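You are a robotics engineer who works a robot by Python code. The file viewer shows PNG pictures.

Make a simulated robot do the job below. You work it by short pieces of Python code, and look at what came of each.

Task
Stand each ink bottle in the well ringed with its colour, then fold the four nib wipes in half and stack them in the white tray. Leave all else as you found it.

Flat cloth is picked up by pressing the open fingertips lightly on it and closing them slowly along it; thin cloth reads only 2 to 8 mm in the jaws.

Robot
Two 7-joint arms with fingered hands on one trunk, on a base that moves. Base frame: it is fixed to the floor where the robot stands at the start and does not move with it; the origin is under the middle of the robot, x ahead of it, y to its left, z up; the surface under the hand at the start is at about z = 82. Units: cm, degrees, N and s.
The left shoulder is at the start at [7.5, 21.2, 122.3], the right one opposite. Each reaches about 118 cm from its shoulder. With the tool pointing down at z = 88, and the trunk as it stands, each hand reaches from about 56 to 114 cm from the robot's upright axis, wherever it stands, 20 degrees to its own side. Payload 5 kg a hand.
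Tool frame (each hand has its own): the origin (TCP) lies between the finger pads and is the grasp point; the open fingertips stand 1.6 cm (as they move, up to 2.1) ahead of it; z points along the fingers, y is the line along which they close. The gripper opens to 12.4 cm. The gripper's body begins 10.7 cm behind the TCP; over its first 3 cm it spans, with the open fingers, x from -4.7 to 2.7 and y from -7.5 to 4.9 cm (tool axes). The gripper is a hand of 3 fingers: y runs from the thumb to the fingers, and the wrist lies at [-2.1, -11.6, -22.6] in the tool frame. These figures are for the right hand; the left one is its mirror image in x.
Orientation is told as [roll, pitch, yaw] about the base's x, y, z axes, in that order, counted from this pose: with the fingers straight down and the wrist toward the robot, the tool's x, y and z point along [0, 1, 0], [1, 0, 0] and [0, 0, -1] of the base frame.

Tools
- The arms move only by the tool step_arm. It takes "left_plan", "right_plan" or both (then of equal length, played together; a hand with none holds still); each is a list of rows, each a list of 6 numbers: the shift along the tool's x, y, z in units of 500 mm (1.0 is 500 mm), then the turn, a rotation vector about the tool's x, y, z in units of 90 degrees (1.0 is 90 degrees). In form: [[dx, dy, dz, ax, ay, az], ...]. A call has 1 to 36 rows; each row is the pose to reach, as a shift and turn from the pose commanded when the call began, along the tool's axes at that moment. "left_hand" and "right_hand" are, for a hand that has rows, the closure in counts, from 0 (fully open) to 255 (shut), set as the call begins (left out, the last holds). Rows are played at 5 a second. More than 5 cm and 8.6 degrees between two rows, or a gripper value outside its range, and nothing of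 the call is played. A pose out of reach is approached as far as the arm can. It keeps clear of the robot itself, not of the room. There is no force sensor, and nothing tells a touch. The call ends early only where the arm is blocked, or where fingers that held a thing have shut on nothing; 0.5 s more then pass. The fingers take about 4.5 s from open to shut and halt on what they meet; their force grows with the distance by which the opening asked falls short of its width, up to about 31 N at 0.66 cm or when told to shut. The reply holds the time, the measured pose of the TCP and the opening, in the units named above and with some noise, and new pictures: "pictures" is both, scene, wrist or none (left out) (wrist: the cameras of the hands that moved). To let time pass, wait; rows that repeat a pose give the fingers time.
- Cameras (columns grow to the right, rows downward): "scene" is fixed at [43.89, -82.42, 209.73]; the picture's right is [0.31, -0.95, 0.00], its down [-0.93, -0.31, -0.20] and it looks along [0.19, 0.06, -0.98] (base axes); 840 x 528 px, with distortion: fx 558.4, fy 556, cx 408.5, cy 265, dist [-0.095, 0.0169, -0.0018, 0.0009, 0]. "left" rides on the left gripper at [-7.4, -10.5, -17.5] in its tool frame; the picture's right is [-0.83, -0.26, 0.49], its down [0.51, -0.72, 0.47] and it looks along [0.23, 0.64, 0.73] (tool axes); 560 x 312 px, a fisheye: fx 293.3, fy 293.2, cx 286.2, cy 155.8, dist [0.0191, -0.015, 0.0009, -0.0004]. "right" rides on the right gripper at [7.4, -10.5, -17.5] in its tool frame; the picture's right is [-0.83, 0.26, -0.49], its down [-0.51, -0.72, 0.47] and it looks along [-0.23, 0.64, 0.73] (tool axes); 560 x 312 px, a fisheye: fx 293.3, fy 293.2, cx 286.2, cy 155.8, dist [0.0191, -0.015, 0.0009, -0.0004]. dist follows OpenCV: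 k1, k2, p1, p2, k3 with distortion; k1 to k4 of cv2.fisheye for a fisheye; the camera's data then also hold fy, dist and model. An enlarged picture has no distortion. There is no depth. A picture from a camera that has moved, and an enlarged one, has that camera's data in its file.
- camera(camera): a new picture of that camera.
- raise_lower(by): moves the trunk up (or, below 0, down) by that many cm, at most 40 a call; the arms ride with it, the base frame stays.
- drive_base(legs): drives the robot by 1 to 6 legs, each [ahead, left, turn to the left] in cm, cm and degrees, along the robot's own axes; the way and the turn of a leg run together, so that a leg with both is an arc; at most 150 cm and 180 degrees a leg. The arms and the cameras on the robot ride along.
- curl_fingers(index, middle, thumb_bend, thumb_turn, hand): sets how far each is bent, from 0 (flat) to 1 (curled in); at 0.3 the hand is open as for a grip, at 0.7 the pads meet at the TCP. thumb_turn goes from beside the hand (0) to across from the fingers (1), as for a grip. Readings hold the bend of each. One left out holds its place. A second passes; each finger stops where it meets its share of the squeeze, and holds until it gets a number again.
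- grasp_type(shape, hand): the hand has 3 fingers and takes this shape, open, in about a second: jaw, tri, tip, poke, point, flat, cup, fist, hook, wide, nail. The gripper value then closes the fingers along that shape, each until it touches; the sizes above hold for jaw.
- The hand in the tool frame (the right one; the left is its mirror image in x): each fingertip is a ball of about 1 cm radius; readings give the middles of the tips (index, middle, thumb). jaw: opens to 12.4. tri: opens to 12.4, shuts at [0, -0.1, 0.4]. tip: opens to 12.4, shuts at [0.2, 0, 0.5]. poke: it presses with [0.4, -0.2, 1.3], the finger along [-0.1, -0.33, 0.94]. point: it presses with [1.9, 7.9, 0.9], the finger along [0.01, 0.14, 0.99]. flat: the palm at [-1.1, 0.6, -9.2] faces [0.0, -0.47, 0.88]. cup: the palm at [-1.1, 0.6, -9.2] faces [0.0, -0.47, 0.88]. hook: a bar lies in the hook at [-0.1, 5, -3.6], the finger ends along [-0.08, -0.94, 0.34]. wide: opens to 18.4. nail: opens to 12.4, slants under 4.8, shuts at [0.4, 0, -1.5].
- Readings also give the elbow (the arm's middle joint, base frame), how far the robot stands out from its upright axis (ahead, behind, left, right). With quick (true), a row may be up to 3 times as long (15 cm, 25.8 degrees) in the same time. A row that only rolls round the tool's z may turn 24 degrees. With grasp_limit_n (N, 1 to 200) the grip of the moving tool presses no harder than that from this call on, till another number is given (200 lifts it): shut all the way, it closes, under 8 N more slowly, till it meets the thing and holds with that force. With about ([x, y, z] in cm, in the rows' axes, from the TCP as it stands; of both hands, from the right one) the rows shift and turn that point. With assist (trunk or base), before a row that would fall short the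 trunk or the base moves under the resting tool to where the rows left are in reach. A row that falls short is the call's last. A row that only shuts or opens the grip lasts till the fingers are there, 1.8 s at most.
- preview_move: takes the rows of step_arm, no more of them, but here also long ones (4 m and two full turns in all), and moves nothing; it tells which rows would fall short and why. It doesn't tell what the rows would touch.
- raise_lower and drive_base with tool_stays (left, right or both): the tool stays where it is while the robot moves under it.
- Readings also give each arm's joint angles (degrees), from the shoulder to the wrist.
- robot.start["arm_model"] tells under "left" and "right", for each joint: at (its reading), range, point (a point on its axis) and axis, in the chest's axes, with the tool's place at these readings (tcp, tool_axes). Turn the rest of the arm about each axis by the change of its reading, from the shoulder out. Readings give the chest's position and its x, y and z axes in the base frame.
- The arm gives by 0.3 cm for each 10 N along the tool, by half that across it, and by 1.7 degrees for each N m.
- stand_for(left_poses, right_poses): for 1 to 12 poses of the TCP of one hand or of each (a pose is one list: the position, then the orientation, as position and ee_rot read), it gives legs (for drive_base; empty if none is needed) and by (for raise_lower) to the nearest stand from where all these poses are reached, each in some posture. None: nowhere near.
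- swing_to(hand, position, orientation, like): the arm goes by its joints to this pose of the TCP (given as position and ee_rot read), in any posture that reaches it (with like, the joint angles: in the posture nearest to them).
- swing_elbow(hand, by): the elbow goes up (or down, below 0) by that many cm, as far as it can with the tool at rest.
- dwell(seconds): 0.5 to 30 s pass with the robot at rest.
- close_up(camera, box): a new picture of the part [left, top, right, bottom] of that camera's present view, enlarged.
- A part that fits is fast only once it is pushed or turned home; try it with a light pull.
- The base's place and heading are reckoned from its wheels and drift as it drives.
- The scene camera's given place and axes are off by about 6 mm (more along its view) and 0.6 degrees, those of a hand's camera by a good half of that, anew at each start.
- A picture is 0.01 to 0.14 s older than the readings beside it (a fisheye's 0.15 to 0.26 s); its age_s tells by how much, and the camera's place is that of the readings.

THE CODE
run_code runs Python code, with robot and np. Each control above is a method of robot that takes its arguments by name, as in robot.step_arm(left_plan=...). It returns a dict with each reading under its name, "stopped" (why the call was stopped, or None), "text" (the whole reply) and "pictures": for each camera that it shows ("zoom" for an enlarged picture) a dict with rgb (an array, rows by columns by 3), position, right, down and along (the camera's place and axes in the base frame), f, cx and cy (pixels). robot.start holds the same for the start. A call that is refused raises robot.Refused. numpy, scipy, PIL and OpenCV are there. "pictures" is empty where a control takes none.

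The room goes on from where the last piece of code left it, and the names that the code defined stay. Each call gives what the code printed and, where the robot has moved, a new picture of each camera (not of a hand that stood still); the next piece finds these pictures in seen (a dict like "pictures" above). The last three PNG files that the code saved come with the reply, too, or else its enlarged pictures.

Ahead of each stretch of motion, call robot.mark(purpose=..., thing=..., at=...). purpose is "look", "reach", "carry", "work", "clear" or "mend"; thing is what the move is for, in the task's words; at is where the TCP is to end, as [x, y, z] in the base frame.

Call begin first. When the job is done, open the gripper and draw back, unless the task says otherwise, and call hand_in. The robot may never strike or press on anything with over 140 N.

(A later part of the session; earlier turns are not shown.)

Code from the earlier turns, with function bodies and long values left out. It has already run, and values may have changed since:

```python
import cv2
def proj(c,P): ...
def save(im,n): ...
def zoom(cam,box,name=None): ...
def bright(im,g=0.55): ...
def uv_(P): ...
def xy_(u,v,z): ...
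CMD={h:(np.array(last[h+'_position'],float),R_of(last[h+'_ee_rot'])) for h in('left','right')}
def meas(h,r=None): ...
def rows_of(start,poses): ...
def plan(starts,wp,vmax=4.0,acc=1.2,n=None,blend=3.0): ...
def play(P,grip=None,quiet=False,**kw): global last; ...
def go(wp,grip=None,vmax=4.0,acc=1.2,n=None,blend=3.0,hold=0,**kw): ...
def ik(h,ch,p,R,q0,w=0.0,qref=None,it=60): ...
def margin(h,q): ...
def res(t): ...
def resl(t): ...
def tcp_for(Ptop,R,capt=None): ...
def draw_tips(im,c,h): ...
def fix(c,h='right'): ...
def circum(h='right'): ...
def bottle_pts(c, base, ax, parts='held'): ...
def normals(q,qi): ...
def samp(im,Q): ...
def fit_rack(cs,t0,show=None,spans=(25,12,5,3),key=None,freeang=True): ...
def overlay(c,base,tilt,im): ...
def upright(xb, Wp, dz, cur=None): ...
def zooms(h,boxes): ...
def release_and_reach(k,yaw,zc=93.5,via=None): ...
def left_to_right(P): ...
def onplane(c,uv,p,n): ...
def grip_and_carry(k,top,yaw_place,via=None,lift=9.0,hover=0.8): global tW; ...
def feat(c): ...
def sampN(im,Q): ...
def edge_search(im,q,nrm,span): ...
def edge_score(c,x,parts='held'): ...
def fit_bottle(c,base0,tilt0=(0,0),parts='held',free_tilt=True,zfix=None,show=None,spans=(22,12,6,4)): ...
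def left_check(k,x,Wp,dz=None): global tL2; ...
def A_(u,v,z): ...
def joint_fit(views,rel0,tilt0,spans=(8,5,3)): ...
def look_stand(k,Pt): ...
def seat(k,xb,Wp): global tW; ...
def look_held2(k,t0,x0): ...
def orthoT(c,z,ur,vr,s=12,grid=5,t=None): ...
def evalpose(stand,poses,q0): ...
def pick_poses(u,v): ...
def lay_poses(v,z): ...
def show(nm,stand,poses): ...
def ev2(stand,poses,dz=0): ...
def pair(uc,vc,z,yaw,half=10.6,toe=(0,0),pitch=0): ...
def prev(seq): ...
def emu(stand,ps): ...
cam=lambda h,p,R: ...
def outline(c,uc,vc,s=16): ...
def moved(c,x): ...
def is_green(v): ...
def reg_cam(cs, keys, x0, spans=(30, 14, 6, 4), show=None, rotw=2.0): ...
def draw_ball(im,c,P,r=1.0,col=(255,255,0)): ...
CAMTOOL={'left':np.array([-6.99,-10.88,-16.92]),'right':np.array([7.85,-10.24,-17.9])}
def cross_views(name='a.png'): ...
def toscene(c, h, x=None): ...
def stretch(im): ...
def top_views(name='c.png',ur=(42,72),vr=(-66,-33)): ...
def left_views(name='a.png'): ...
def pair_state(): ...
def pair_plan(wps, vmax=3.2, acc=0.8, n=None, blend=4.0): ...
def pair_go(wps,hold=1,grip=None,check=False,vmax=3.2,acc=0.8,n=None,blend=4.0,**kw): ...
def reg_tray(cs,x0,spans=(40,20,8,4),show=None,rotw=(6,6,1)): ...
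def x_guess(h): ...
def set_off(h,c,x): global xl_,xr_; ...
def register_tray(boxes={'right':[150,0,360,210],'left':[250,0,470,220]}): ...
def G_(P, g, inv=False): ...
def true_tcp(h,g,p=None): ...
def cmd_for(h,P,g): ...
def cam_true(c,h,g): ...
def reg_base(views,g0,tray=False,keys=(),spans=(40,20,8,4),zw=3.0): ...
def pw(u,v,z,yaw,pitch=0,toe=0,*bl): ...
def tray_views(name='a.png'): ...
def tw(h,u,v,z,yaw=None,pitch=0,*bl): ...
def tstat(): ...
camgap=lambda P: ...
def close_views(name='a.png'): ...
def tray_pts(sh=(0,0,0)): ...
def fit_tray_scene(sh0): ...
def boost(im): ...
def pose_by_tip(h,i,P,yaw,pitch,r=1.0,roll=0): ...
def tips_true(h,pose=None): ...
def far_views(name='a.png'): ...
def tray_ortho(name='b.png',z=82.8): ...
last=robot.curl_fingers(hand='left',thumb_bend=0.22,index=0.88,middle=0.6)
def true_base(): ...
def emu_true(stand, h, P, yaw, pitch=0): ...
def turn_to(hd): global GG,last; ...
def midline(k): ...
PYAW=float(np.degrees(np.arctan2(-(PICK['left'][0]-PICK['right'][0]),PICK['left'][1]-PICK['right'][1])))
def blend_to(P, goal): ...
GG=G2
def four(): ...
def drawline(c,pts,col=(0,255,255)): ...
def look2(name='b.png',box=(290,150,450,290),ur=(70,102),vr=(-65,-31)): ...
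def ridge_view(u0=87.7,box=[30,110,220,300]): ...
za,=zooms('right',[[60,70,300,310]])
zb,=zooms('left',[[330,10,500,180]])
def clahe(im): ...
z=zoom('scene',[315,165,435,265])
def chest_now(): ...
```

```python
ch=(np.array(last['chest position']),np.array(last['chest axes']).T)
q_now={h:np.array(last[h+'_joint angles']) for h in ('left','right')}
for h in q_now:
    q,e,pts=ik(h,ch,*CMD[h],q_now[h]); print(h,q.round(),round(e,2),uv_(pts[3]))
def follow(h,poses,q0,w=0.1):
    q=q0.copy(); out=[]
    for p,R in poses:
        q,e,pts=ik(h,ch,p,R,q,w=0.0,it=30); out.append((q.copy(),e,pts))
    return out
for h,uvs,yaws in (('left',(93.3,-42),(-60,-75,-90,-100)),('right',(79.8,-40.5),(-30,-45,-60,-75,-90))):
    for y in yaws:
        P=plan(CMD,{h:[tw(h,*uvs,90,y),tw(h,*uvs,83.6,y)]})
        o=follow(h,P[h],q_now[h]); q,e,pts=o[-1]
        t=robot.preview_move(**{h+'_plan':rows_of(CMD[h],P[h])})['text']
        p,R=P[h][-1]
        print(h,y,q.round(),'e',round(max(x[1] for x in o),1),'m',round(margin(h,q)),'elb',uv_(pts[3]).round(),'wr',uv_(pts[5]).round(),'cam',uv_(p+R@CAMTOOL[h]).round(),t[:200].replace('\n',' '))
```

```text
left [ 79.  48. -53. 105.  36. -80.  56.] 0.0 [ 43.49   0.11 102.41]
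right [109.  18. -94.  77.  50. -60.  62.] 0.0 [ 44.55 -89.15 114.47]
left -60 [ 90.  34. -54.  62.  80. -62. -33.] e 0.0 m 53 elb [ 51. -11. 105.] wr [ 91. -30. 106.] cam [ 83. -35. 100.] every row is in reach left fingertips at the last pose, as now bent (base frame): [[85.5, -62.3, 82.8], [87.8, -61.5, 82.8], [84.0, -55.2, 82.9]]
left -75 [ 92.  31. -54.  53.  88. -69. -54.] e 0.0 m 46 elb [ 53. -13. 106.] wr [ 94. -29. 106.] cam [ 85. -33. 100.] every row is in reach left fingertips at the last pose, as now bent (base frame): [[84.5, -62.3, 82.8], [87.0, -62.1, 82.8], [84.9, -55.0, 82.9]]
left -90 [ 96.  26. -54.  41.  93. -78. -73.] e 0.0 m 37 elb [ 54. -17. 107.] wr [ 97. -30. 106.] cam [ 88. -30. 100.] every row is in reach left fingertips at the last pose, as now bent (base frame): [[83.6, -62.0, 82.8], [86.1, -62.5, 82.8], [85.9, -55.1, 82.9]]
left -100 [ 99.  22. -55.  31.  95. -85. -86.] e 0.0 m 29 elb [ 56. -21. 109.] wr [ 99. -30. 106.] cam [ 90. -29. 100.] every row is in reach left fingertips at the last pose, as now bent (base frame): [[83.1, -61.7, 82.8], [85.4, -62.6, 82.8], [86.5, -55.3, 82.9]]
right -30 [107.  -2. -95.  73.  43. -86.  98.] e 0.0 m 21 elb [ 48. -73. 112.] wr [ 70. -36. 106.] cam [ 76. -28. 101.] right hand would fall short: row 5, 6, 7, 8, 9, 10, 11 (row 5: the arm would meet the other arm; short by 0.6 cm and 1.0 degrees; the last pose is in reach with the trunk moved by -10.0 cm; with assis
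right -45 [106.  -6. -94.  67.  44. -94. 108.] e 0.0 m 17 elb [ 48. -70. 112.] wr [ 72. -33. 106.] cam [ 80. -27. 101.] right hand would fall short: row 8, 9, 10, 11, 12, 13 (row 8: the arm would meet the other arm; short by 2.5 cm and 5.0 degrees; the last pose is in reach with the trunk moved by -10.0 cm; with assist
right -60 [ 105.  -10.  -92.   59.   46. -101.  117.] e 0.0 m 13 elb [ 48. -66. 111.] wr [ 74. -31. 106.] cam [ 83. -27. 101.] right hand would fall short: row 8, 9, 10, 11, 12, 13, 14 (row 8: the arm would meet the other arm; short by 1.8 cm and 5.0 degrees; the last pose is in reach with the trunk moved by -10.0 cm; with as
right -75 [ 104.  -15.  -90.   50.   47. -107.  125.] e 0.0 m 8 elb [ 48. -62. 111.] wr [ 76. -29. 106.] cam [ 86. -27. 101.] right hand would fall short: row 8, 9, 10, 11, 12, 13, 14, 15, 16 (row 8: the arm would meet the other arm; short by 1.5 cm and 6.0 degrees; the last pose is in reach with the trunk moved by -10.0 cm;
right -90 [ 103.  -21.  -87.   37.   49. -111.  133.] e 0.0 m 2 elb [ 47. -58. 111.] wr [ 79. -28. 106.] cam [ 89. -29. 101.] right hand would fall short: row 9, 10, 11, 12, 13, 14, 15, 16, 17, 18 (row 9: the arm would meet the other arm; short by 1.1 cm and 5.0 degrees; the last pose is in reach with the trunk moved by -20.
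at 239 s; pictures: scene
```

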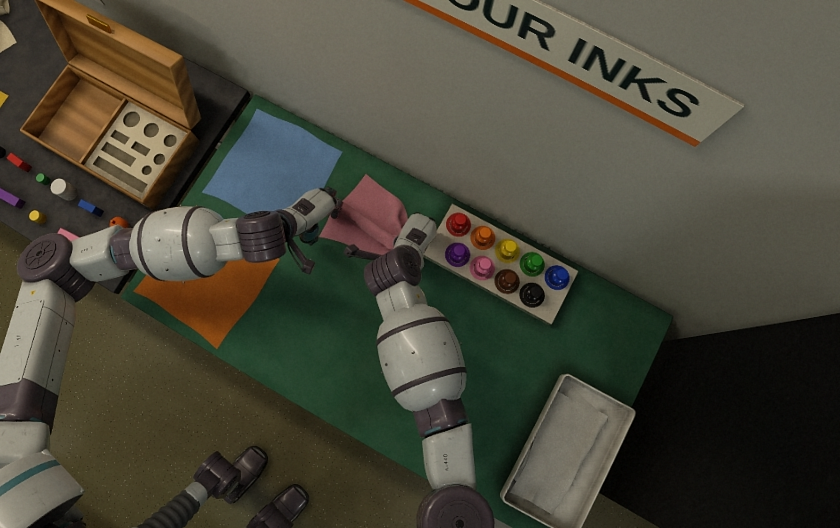

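```python
YR=-35; RP=(80.35,-40.0)
Pl=plan(CMD,{'left':[tw('left',82,-33,98,-10),tw('left',90,-36,103,-50)]},n=16)['left']
Pr=plan(CMD,{'right':[tw('right',85.3,-57.8,90.5,PYAW),tw('right',*RP,90,YR),tw('right',*RP,86.3,YR)]},vmax=3.5,acc=1.0)['right']
Pr=[CMD['right']]*4+Pr; n=max(len(Pl),len(Pr)); Pl+=[Pl[-1]]*(n-len(Pl)); Pr+=[Pr[-1]]*(n-len(Pr))
P={'left':Pl,'right':Pr}
t=robot.preview_move(**{h+'_plan':rows_of(CMD[h],P[h]) for h in P})['text']; print(n,camgap(P),t[:400])
if 'every row is in reach' in t and 'fall short' not in t:
    robot.mark(purpose='mend',thing='pink nib wipe',at=list(map(float,Pr[-1][0])))
    play(P,{'left':163,'right':163},grasp_limit_n=16); tstat(); look2()
    za,=zooms('right',[[140,60,392,312]]); zb,=zooms('left',[[248,0,560,312]])
    save(np.hstack([bright(za['rgb'],.7),bright(zb['rgb'],.7)]),'a.png')
```

```text
17 9.007930273788393 every row is in reach
left fingertips at the last pose, as now bent (base frame): [[83.9, -55.7, 102.2], [86.1, -54.4, 102.2], [81.2, -48.9, 102.3]]
right fingertips at the last pose, as now bent (base frame): [[74.0, -53.7, 85.6], [72.3, -55.4, 85.7], [72.1, -52.9, 85.8]]
left uv [ 91.53 -34.97 102.69] rot [-0.1, 0.0, -60.2] w 4.51 q [95.5, 44.2, -47.7, 78.5, 76.2, -75.0, -13.3] elb [ 49.61  -3.42 110.7 ] tips [[-0.75, 3.22, 0.5], [1.51, 3.23, 0.49], [-0.05, -3.29, 0.39]]
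right uv [ 82.04 -38.79  86.04] rot [0.1, 0.0, -45.4] w 4.36 q [108.2, -3.5, -93.9, 70.8, 44.9, -89.7, 100.3] elb [ 48.78 -71.89 113.99] tips [[0.9, 3.15, 0.45], [-1.6, 3.24, 0.54], [-0.03, -3.32, 0.41]]
t 243.0 stopped None base [-10.91, -45.73, -22.4] chest [-5.39, -47.93, 123.45]
left true [ 89.97 -35.81 102.99] meas-cmd [ 0.01  0.2  -0.01]
right true [ 80.34 -39.94  86.25] meas-cmd [-0.    0.06 -0.05]
at 243 s; pictures: scene, right, left, b.png, a.png
```

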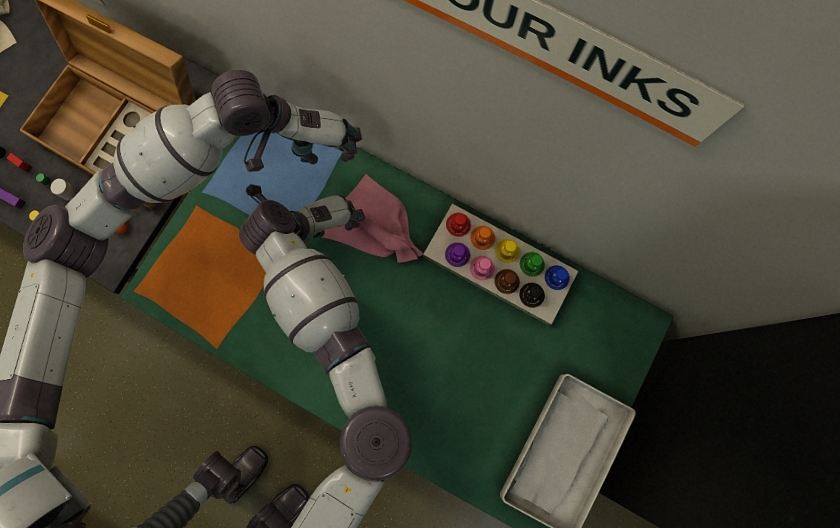

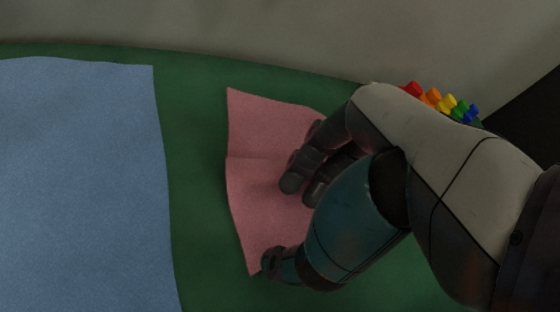

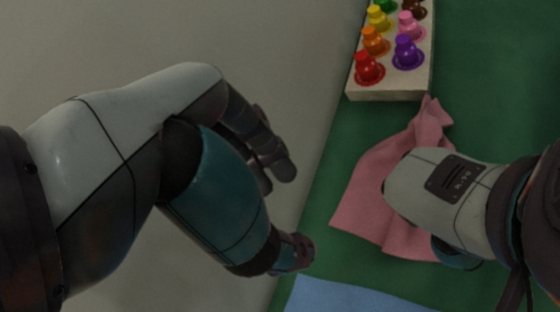

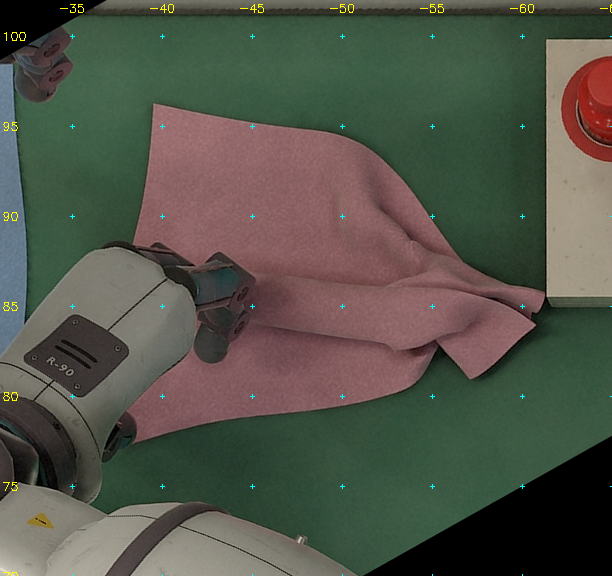

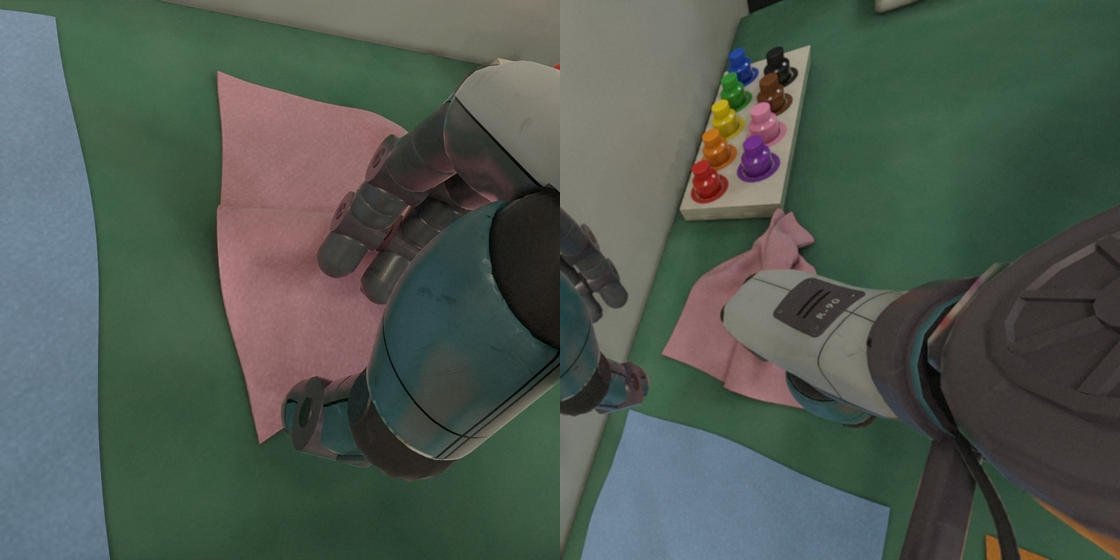

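```python
def landing(h,box,zc=82.25,shift=(0,0)):
    c=cam_true(zooms(h,[box])[0],h,GG); im=bright(c['rgb'],.7)
    for t in tips_true(h):
        ring=[xy_(t[0]+shift[0]+np.cos(a),t[1]+shift[1]+np.sin(a),zc) for a in np.linspace(0,2*np.pi,24)]+[xy_(t[0]+shift[0],t[1]+shift[1],zc)]
        for p in proj(c,np.array(ring)): cv2.circle(im,(int(round(p[0])),int(round(p[1]))),1,(0,255,255),-1)
    return im,c
im,c=landing('right',[190,140,350,300]); save(im,'a.png'); print(tips_true('right'))
```

```text
[[ 83.43 -41.01  84.8 ]
 [ 82.07 -43.11  84.71]
 [ 77.6  -38.06  84.69]]
at 243 s; pictures: a.png
```

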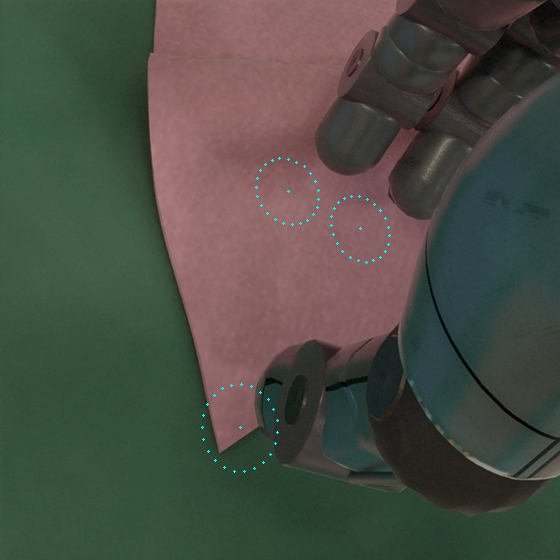

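```python
RP=(80.15,-39.9)
go({'right':[tw('right',*RP,83.62,YR)]},hold=1,vmax=1.2,acc=0.5); tstat()
d=meas('right')[0][2]-CMD['right'][0][2]
if 0.08<d<0.45:
    go({'right':[tw('right',*RP,83.62,YR)]},grip={'right':255},n=1,hold=14,grasp_limit_n=7); tstat()
za,=zooms('right',[[220,160,340,280]]); zb,=zooms('left',[[360,150,520,310]])
save(np.hstack([bright(za['rgb'],.6),bright(zb['rgb'],.7)]),'a.png')
```

```text
right uv [ 81.87 -38.71  83.74] rot [0.3, -0.2, -45.3] w 4.41 q [104.7, -3.6, -92.0, 70.1, 40.8, -89.8, 99.5] elb [ 48.25 -71.7  111.3 ] tips [[0.9, 3.15, 0.45], [-1.6, 3.24, 0.54], [-0.01, -3.44, 0.41]]
t 244.5 stopped None base [-10.91, -45.73, -22.4] chest [-5.45, -47.93, 123.49]
left true [ 89.92 -35.81 102.99] meas-cmd [-0.04  0.21 -0.01]
right true [ 80.17 -39.85  83.95] meas-cmd [0.03 0.05 0.33]
right uv [ 81.95 -38.72  83.7 ] rot [0.4, -0.4, -45.4] w 0.12 q [104.7, -3.6, -92.1, 70.1, 40.6, -89.8, 99.7] elb [ 48.25 -71.7  111.3 ] tips [[0.87, 2.5, 0.39], [-1.61, 0.11, 0.35], [0.07, -0.12, 0.16]]
t 250.1 stopped None base [-10.91, -45.73, -22.4] chest [-5.42, -47.94, 123.49]
left true [ 89.95 -35.81 103.01] meas-cmd [-0.01  0.2   0.01]
right true [ 80.25 -39.87  83.91] meas-cmd [0.11 0.02 0.29]
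at 250 s; pictures: scene, right, a.png
```

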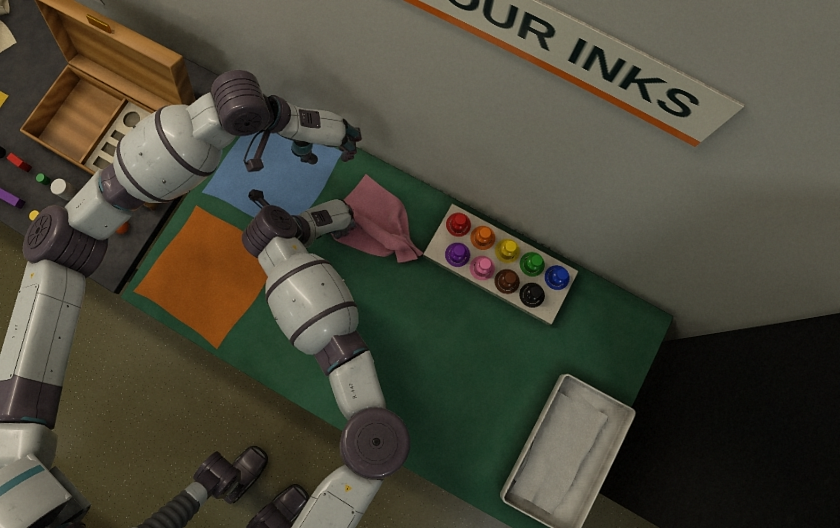

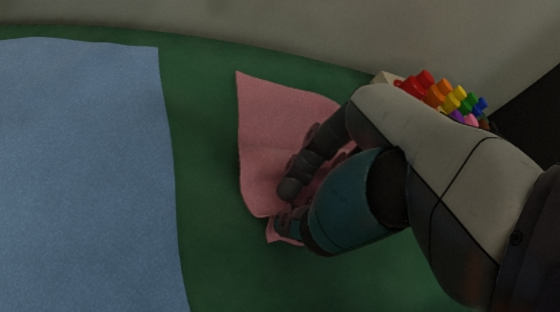

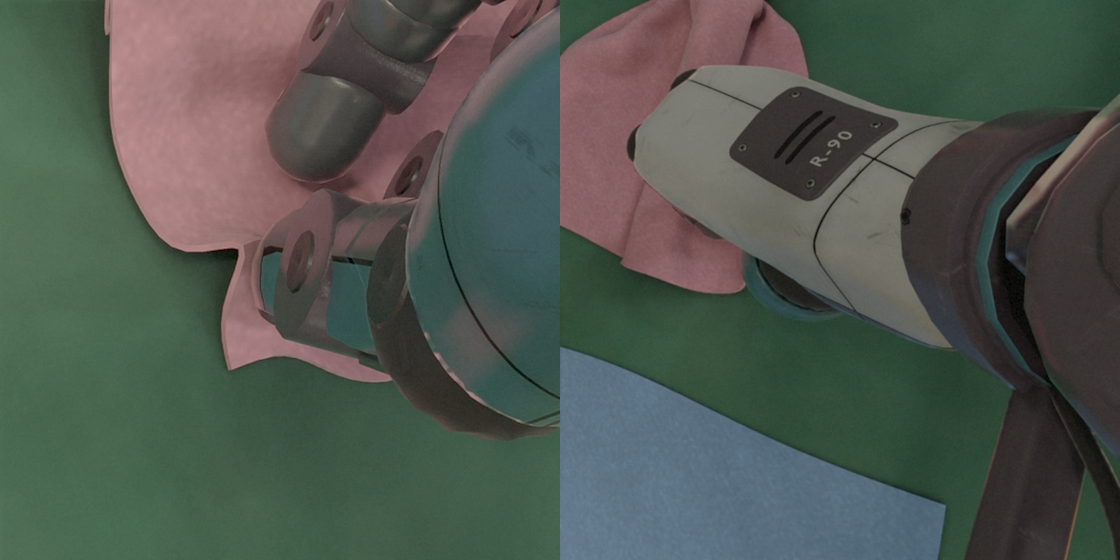

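```python
go({'right':[tw('right',*RP,83.66,YR)]},grip={'right':255},n=1,hold=5,grasp_limit_n=18); tstat()
za,=zooms('right',[[220,160,340,280]])
go({'right':[tw('right',RP[0]-0.6,RP[1]+0.3,86.0,YR)]},vmax=0.8,acc=0.4,hold=1); tstat()
zb,=zooms('right',[[220,160,340,280]])
save(np.hstack([bright(za['rgb'],.6),bright(zb['rgb'],.6)]),'a.png')
```

```text
right uv [ 81.89 -38.68  83.61] rot [0.3, -0.3, -45.3] w 0.0 q [104.6, -3.7, -92.1, 70.1, 40.7, -89.8, 99.6] elb [ 48.23 -71.59 111.2 ] tips [[0.82, 2.06, 0.28], [-1.41, -0.21, 0.33], [0.22, 0.72, -0.13]]
t 251.5 stopped None base [-10.91, -45.73, -22.4] chest [-5.41, -47.93, 123.49]
left true [ 89.94 -35.82 103.01] meas-cmd [-0.03  0.19  0.01]
right true [ 80.19 -39.83  83.82] meas-cmd [0.06 0.07 0.16]
right uv [ 81.27 -38.4   85.78] rot [0.1, 0.0, -45.3] w 0.56 q [105.6, -3.3, -90.8, 72.0, 41.4, -92.0, 99.4] elb [ 48.39 -71.96 112.11] tips [[0.82, 2.4, 0.56], [-1.61, 0.51, 0.38], [0.1, -0.58, 0.32]]
t 253.4 stopped None base [-10.91, -45.73, -22.4] chest [-5.36, -47.95, 123.48]
left true [ 89.97 -35.83 102.98] meas-cmd [-0.    0.18 -0.02]
right true [ 79.57 -39.53  85.99] meas-cmd [ 0.03  0.06 -0.01]
at 253 s; pictures: scene, right, a.png
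```

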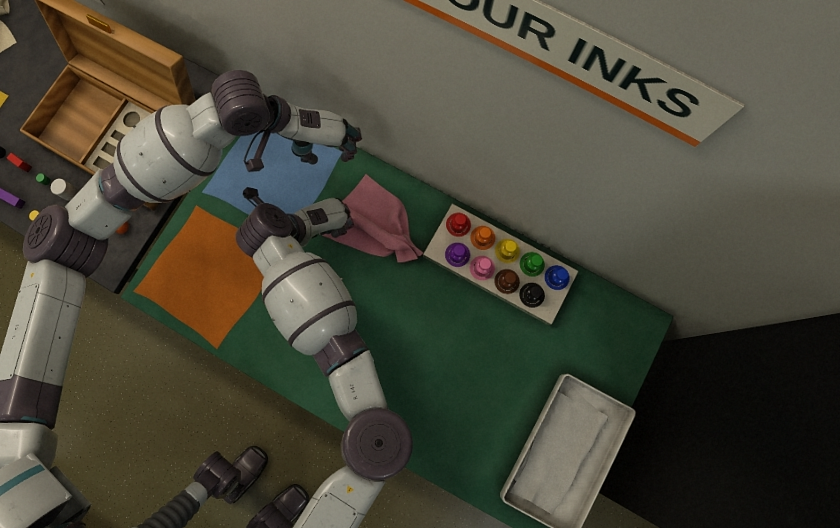

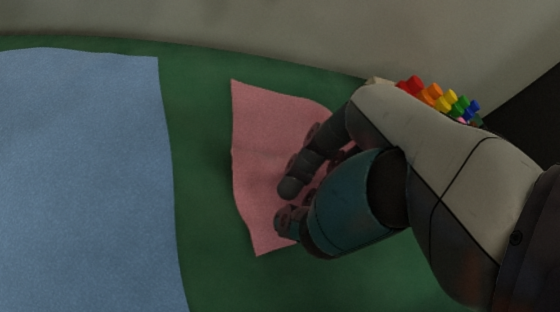

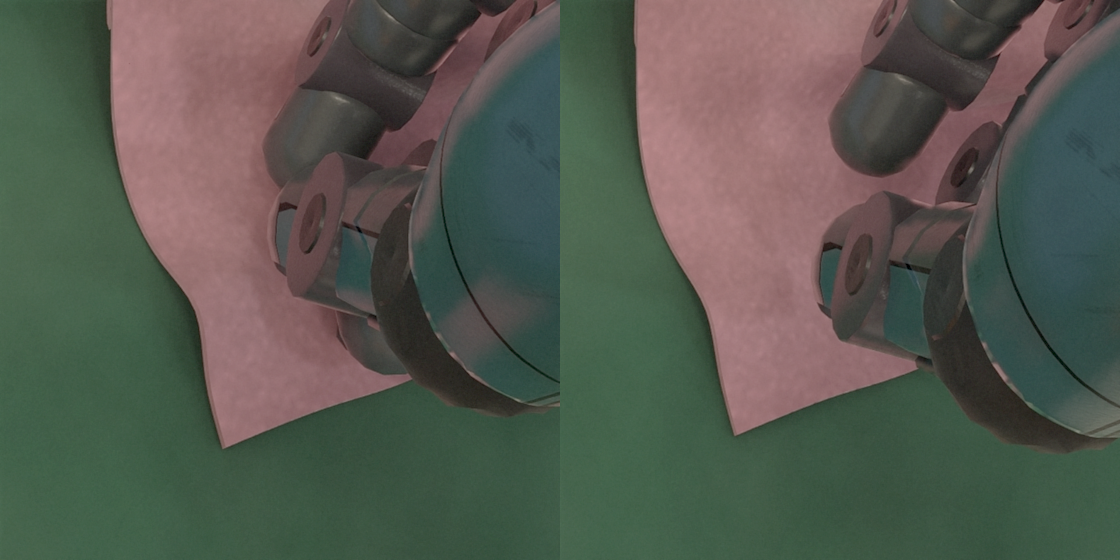

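```python
cr=cam_true(zooms('right',[[170,60,420,310]])[0],'right',GG)
A=bright(orthoT(cr,82.2,(68,100),(-56,-28),18),.7)
z=zoom('scene',[290,150,450,290]); B=bright(orthoT(z,82.2,(68,100),(-64,-28),18),.7)
save(np.hstack([A,B]),'a.png')
```

```text
at 253 s; pictures: a.png
```

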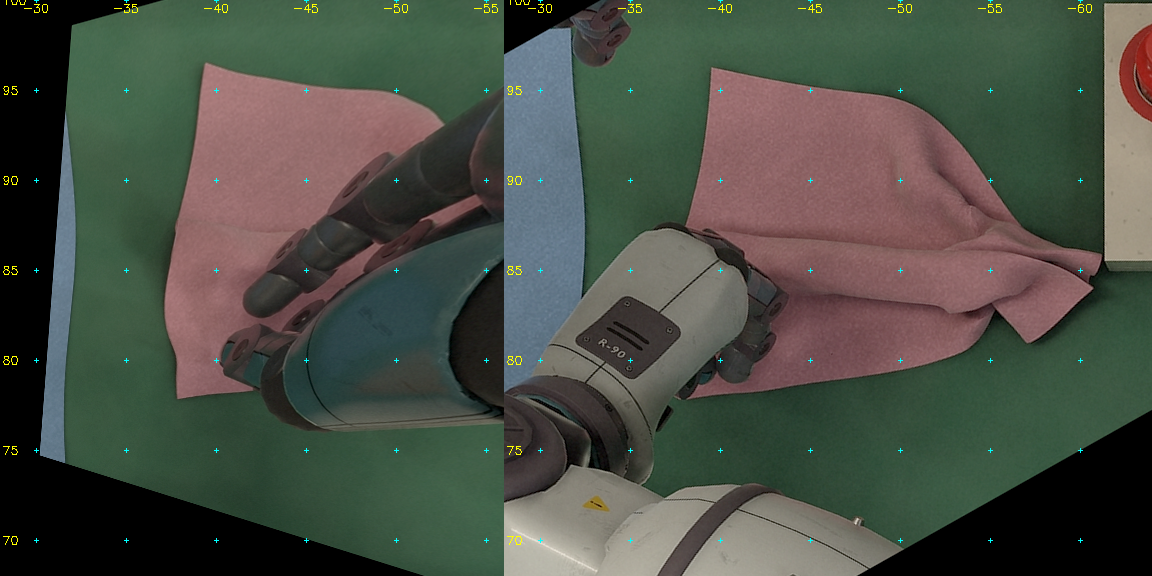

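```python
YR=-40
robot.mark(purpose='mend',thing='pink nib wipe',at=list(map(float,tw('right',70.0,-39.4,84.0,YR)[0])))
go({'right':[tw('right',77.3,-38.8,86.2,YR,3),tw('right',77.3,-38.8,83.98,YR,3)]},grip={'right':95},n=15,hold=1,blend=1.0,grasp_limit_n=14); tstat()
d=meas('right')[0][2]-CMD['right'][0][2]
if 0.06<d<0.45:
    go({'right':[tw('right',70.0,-39.4,83.98,YR,3)]},vmax=1.0,acc=0.4,hold=1); tstat()
cr=cam_true(zooms('right',[[170,60,420,310]])[0],'right',GG)
A=bright(orthoT(cr,82.2,(62,100),(-56,-28),16),.7)
z=zoom('scene',[270,150,450,310]); B=bright(orthoT(z,82.2,(62,100),(-64,-28),16),.7)
save(np.hstack([A,B]),'a.png')
```

```text
right uv [ 79.   -37.68  83.95] rot [-0.1, 2.4, -50.2] w 7.53 q [103.9, -4.1, -90.4, 72.2, 42.7, -95.2, 104.1] elb [ 48.17 -71.31 110.61] tips [[0.79, 4.81, 0.5], [-1.59, 4.81, 0.37], [0.02, -4.97, 0.34]]
t 257.0 stopped None base [-10.91, -45.73, -22.4] chest [-5.4, -47.96, 123.41]
left true [ 89.93 -35.83 103.  ] meas-cmd [-0.04  0.19  0.  ]
right true [ 77.32 -38.79  84.16] meas-cmd [0.02 0.01 0.18]
right uv [ 71.8  -38.31  83.94] rot [0.1, 2.4, -49.9] w 7.69 q [102.6, 0.5, -90.9, 86.4, 42.3, -101.6, 111.1] elb [ 47.48 -74.99 109.4 ] tips [[0.79, 4.81, 0.5], [-1.56, 4.94, 0.53], [0.02, -4.97, 0.34]]
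t 259.4 stopped None base [-10.9, -45.73, -22.4] chest [-5.37, -47.95, 123.43]
left true [ 89.97 -35.82 102.98] meas-cmd [-0.    0.19 -0.02]
right true [ 70.11 -39.31  84.15] meas-cmd [0.12 0.07 0.17]
at 259 s; pictures: scene, right, a.png
```

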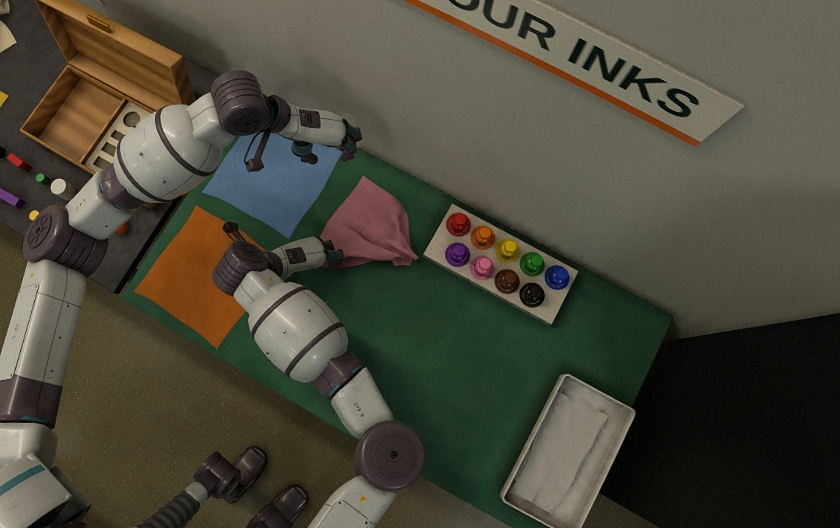

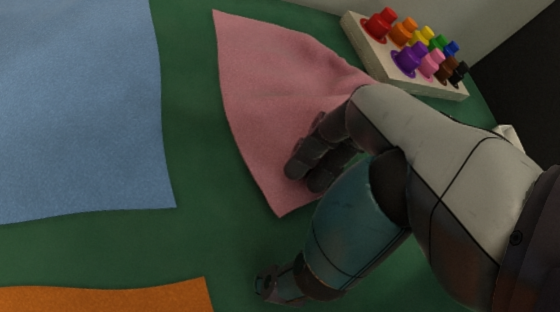

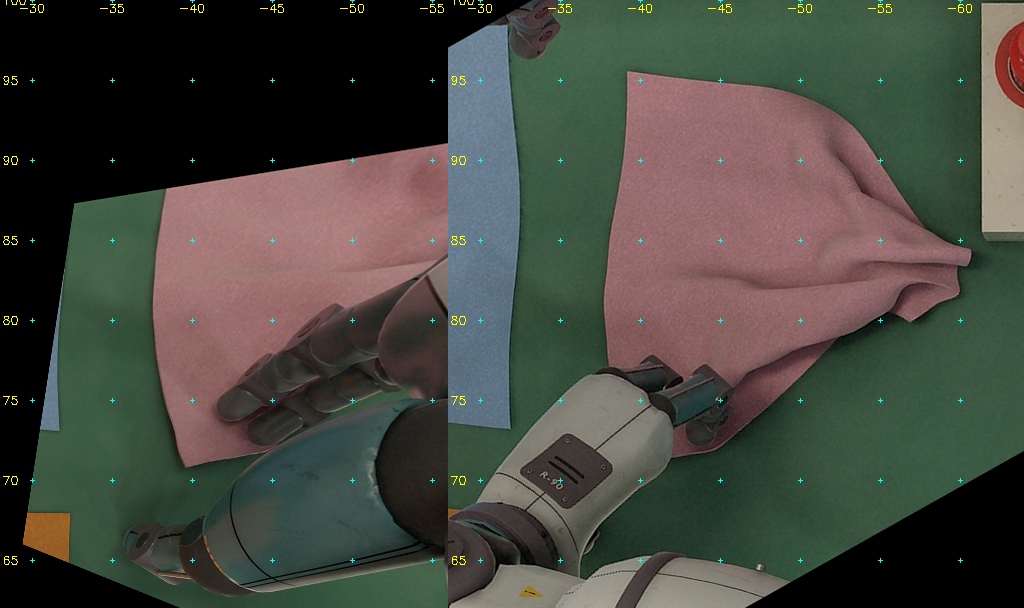

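```python
za,=zooms('right',[[220,60,400,240]]); zb,=zooms('left',[[330,100,520,290]])
z=zoom('scene',[300,200,410,290])
save(np.hstack([clahe(za['rgb']),clahe(zb['rgb'])]),'a.png'); save(clahe(orthoT(z,82.2,(66,90),(-62,-34),28,grid=2)),'b.png'); print(tips_true('right'))
```

```text
[[ 74.3  -41.75  82.45]
 [ 72.9  -43.64  82.41]
 [ 66.28 -36.12  82.87]]
at 259 s; pictures: a.png, b.png
```

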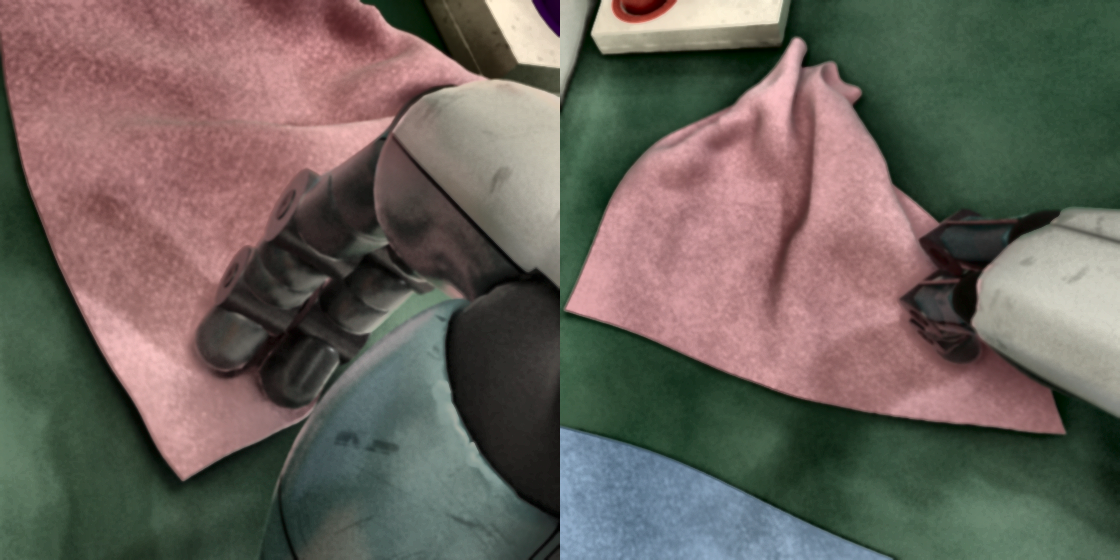

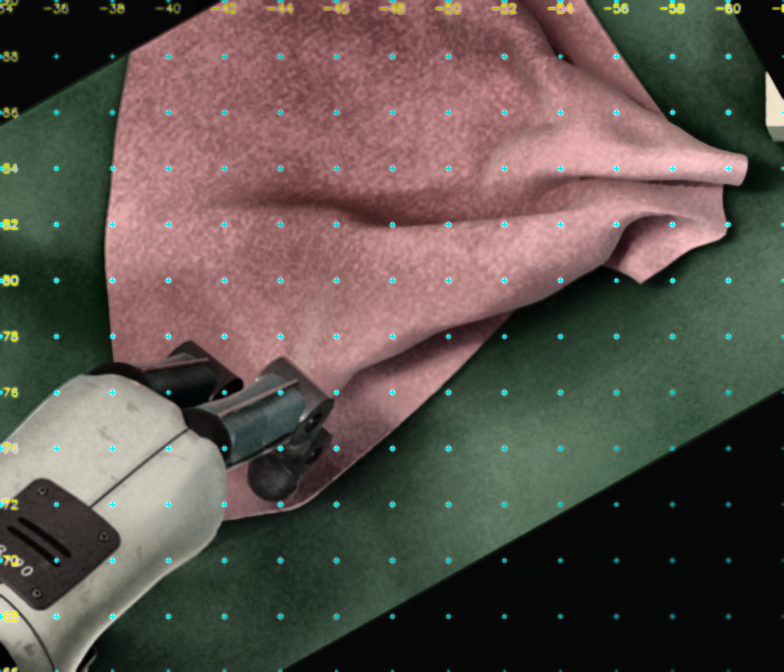

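```python
YR=-28; RP=(74.7,-41.75)
robot.mark(purpose='reach',thing='pink nib wipe',at=list(map(float,tw('right',*RP,83.7,YR)[0])))
go({'right':[tw('right',70.2,-39.5,86.0,-39,2),tw('right',*RP,86.0,YR,-1.5),tw('right',*RP,83.7,YR,-1.5)]},grip={'right':144},vmax=1.6,acc=0.6,hold=1,blend=1.2,grasp_limit_n=14); tstat()
za,=zooms('right',[[215,150,355,290]])
d=meas('right')[0][2]-CMD['right'][0][2]; print(tips_true('right'))
if 0.08<d<0.45:
    robot.mark(purpose='work',thing='pink nib wipe',at=list(map(float,CMD['right'][0])))
    go({'right':[tw('right',*RP,83.7,YR,-1.5)]},grip={'right':215},n=1,hold=6); tstat()
zb,=zooms('right',[[215,150,355,290]])
save(np.hstack([bright(za['rgb'],.6),bright(zb['rgb'],.6)]),'a.png')
```

```text
right uv [ 76.51 -40.64  83.76] rot [0.2, -1.5, -38.5] w 5.4 q [104.8, 3.4, -93.8, 85.1, 39.0, -90.9, 100.5] elb [ 47.58 -77.54 111.1 ] tips [[0.8, 3.61, 0.48], [-1.49, 3.72, 0.46], [0.0, -3.85, 0.34]]
t 262.1 stopped None base [-10.91, -45.73, -22.4] chest [-5.41, -47.95, 123.45]
left true [ 89.93 -35.83 103.  ] meas-cmd [-0.04  0.19  0.  ]
right true [ 74.78 -41.71  83.97] meas-cmd [0.09 0.03 0.27]
[[ 78.35 -42.71  82.59]
 [ 77.37 -44.78  82.61]
 [ 71.4  -39.9   82.38]]
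right uv [ 76.47 -40.66  83.63] rot [0.2, -1.8, -38.5] w 1.11 q [104.8, 3.4, -94.0, 85.2, 38.7, -91.0, 100.7] elb [ 47.44 -77.54 110.99] tips [[0.79, 0.96, 0.46], [-1.48, 1.32, 0.4], [-0.03, -1.3, 0.17]]
t 264.6 stopped None base [-10.91, -45.73, -22.4] chest [-5.38, -47.96, 123.45]
left true [ 89.96 -35.82 102.99] meas-cmd [-0.01  0.19 -0.01]
right true [ 74.75 -41.73  83.84] meas-cmd [0.05 0.02 0.14]
at 265 s; pictures: scene, right, a.png
```

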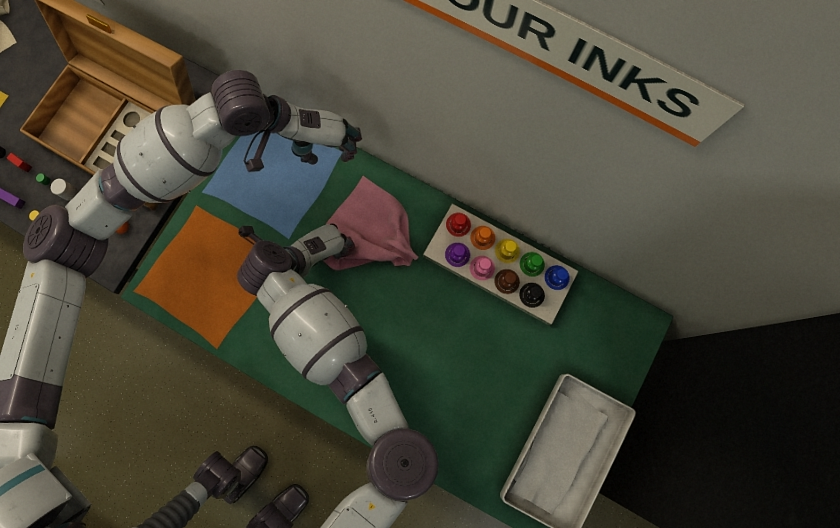

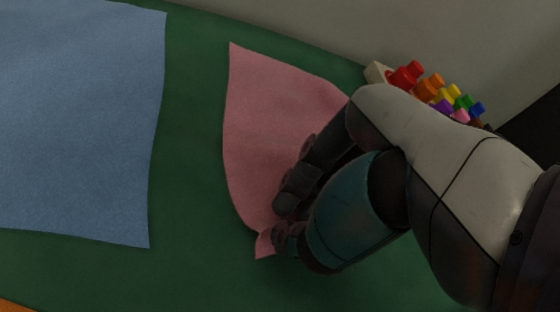

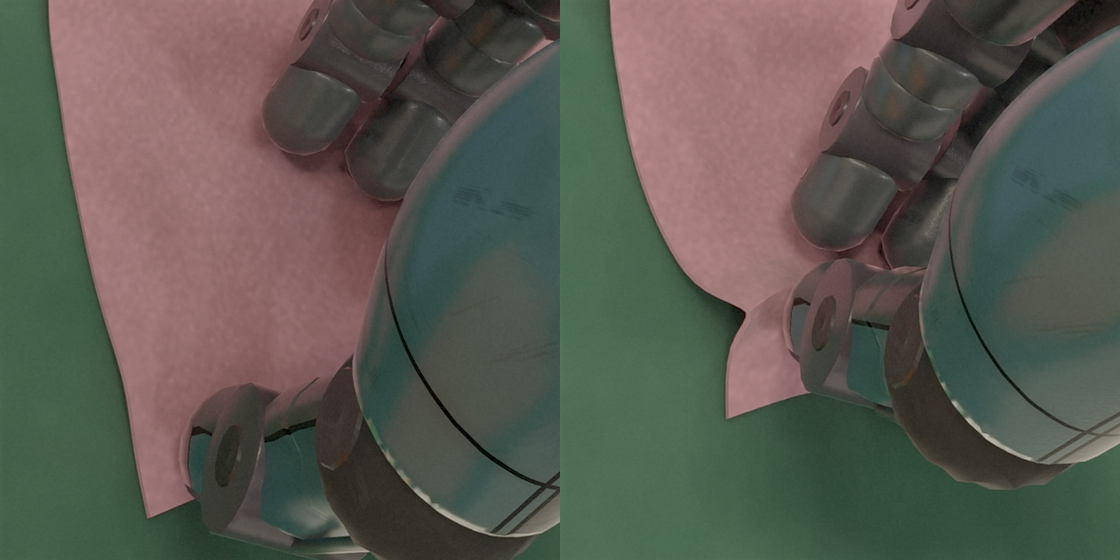

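```python
go({'right':[tw('right',*RP,83.62,YR,-1.5)]},grip={'right':255},n=1,hold=4); tstat()
za,=zooms('right',[[235,190,335,290]])
go({'right':[tw('right',RP[0]+0.3,RP[1]-0.2,86.0,YR,-1.5)]},vmax=0.8,acc=0.4,hold=1); tstat()
zb,=zooms('right',[[225,170,345,290]])
save(np.hstack([bright(za['rgb'],.6),bright(zb['rgb'],.6)]),'a.png')
```

```text
right uv [ 76.4  -40.52  83.54] rot [0.2, -1.7, -38.5] w 0.19 q [104.7, 3.3, -94.0, 85.2, 38.7, -91.0, 100.8] elb [ 47.43 -77.44 111.  ] tips [[0.85, 0.48, 0.42], [-1.46, 0.51, 0.26], [-0.02, -0.71, 0.21]]
t 266.3 stopped None base [-10.91, -45.73, -22.4] chest [-5.4, -47.94, 123.45]
left true [ 89.94 -35.8  103.01] meas-cmd [-0.02  0.21  0.01]
right true [ 74.67 -41.59  83.75] meas-cmd [-0.    0.17  0.13]
right uv [ 76.7  -40.86  85.76] rot [0.1, -1.7, -38.5] w 0.16 q [105.7, 3.7, -92.5, 85.9, 39.5, -92.3, 99.7] elb [ 47.63 -77.82 111.91] tips [[0.93, 0.62, 0.47], [-1.5, 0.58, 0.38], [-0.13, -0.95, 0.18]]
t 268.2 stopped None base [-10.91, -45.73, -22.4] chest [-5.36, -47.96, 123.45]
left true [ 89.97 -35.83 102.98] meas-cmd [-0.    0.18 -0.02]
right true [ 74.97 -41.93  85.97] meas-cmd [-0.03  0.03 -0.03]
at 268 s; pictures: scene, right, a.png
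```

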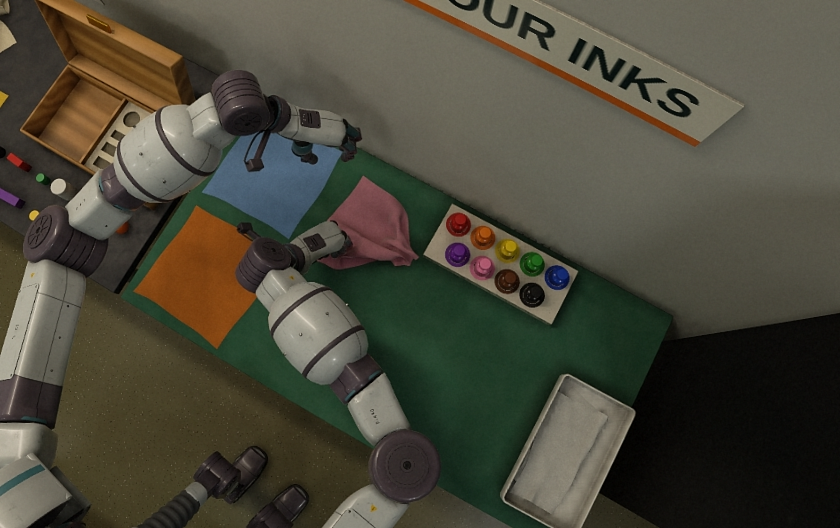

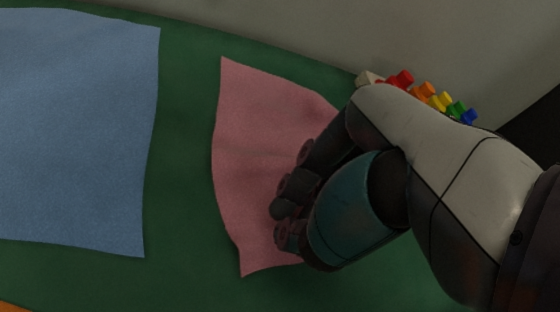

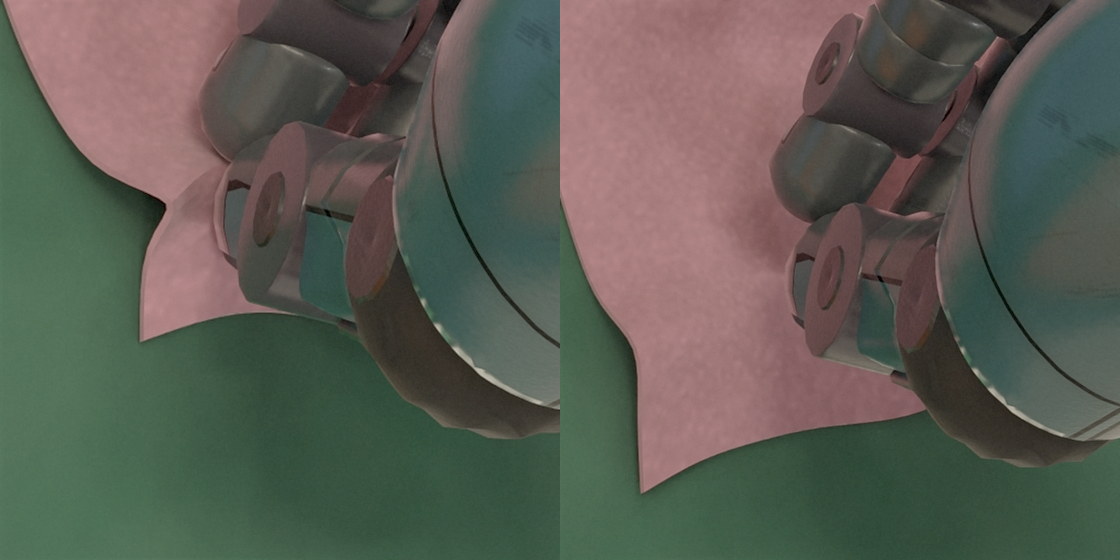

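```python
cr=cam_true(zooms('right',[[170,82,400,312]])[0],'right',GG)
A=bright(orthoT(cr,82.2,(66,88),(-52,-32),26,grid=2),.7)
save(np.hstack([A,cv2.resize(clahe(cr['rgb']),(A.shape[0],A.shape[0]))]),'a.png')
```

```text
at 268 s; pictures: a.png
```

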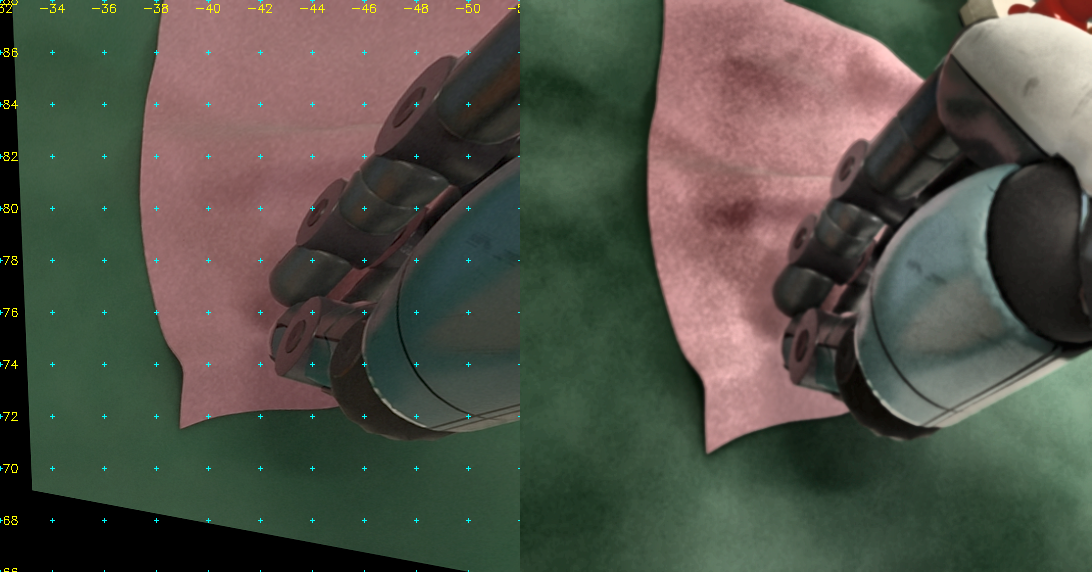

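```python
YR=9; RP=(74.55,-40.9)
robot.mark(purpose='mend',thing='pink nib wipe',at=list(map(float,tw('right',*RP,83.4,YR)[0])))
go({'right':[tw('right',*RP,86.0,YR,-2),tw('right',*RP,83.4,YR,-2)]},grip={'right':156},vmax=2.6,acc=0.7,hold=1,blend=1.0,grasp_limit_n=22); tstat()
za,=zooms('right',[[215,150,355,290]]); print(tips_true('right'))
zb,=zooms('left',[[400,160,552,312]])
save(np.hstack([bright(za['rgb'],.6),bright(zb['rgb'],.6)]),'a.png')
```

```text
right uv [ 76.27 -39.78  83.65] rot [0.2, -1.6, -1.1] w 4.79 q [106.5, 11.1, -95.6, 90.6, 42.1, -65.2, 70.1] elb [ 46.26 -83.81 112.42] tips [[0.95, 3.45, 0.49], [-1.51, 3.37, 0.5], [-0.13, -3.41, 0.3]]
t 271.4 stopped None base [-10.91, -45.73, -22.4] chest [-5.44, -47.96, 123.42]
left true [ 89.88 -35.83 103.  ] meas-cmd [-0.09  0.19  0.  ]
right true [ 74.55 -40.85  83.86] meas-cmd [0.01 0.05 0.46]
[[ 77.82 -39.35  82.47]
 [ 78.14 -41.79  82.45]
 [ 71.22 -41.52  82.32]]
at 271 s; pictures: scene, right, a.png
```

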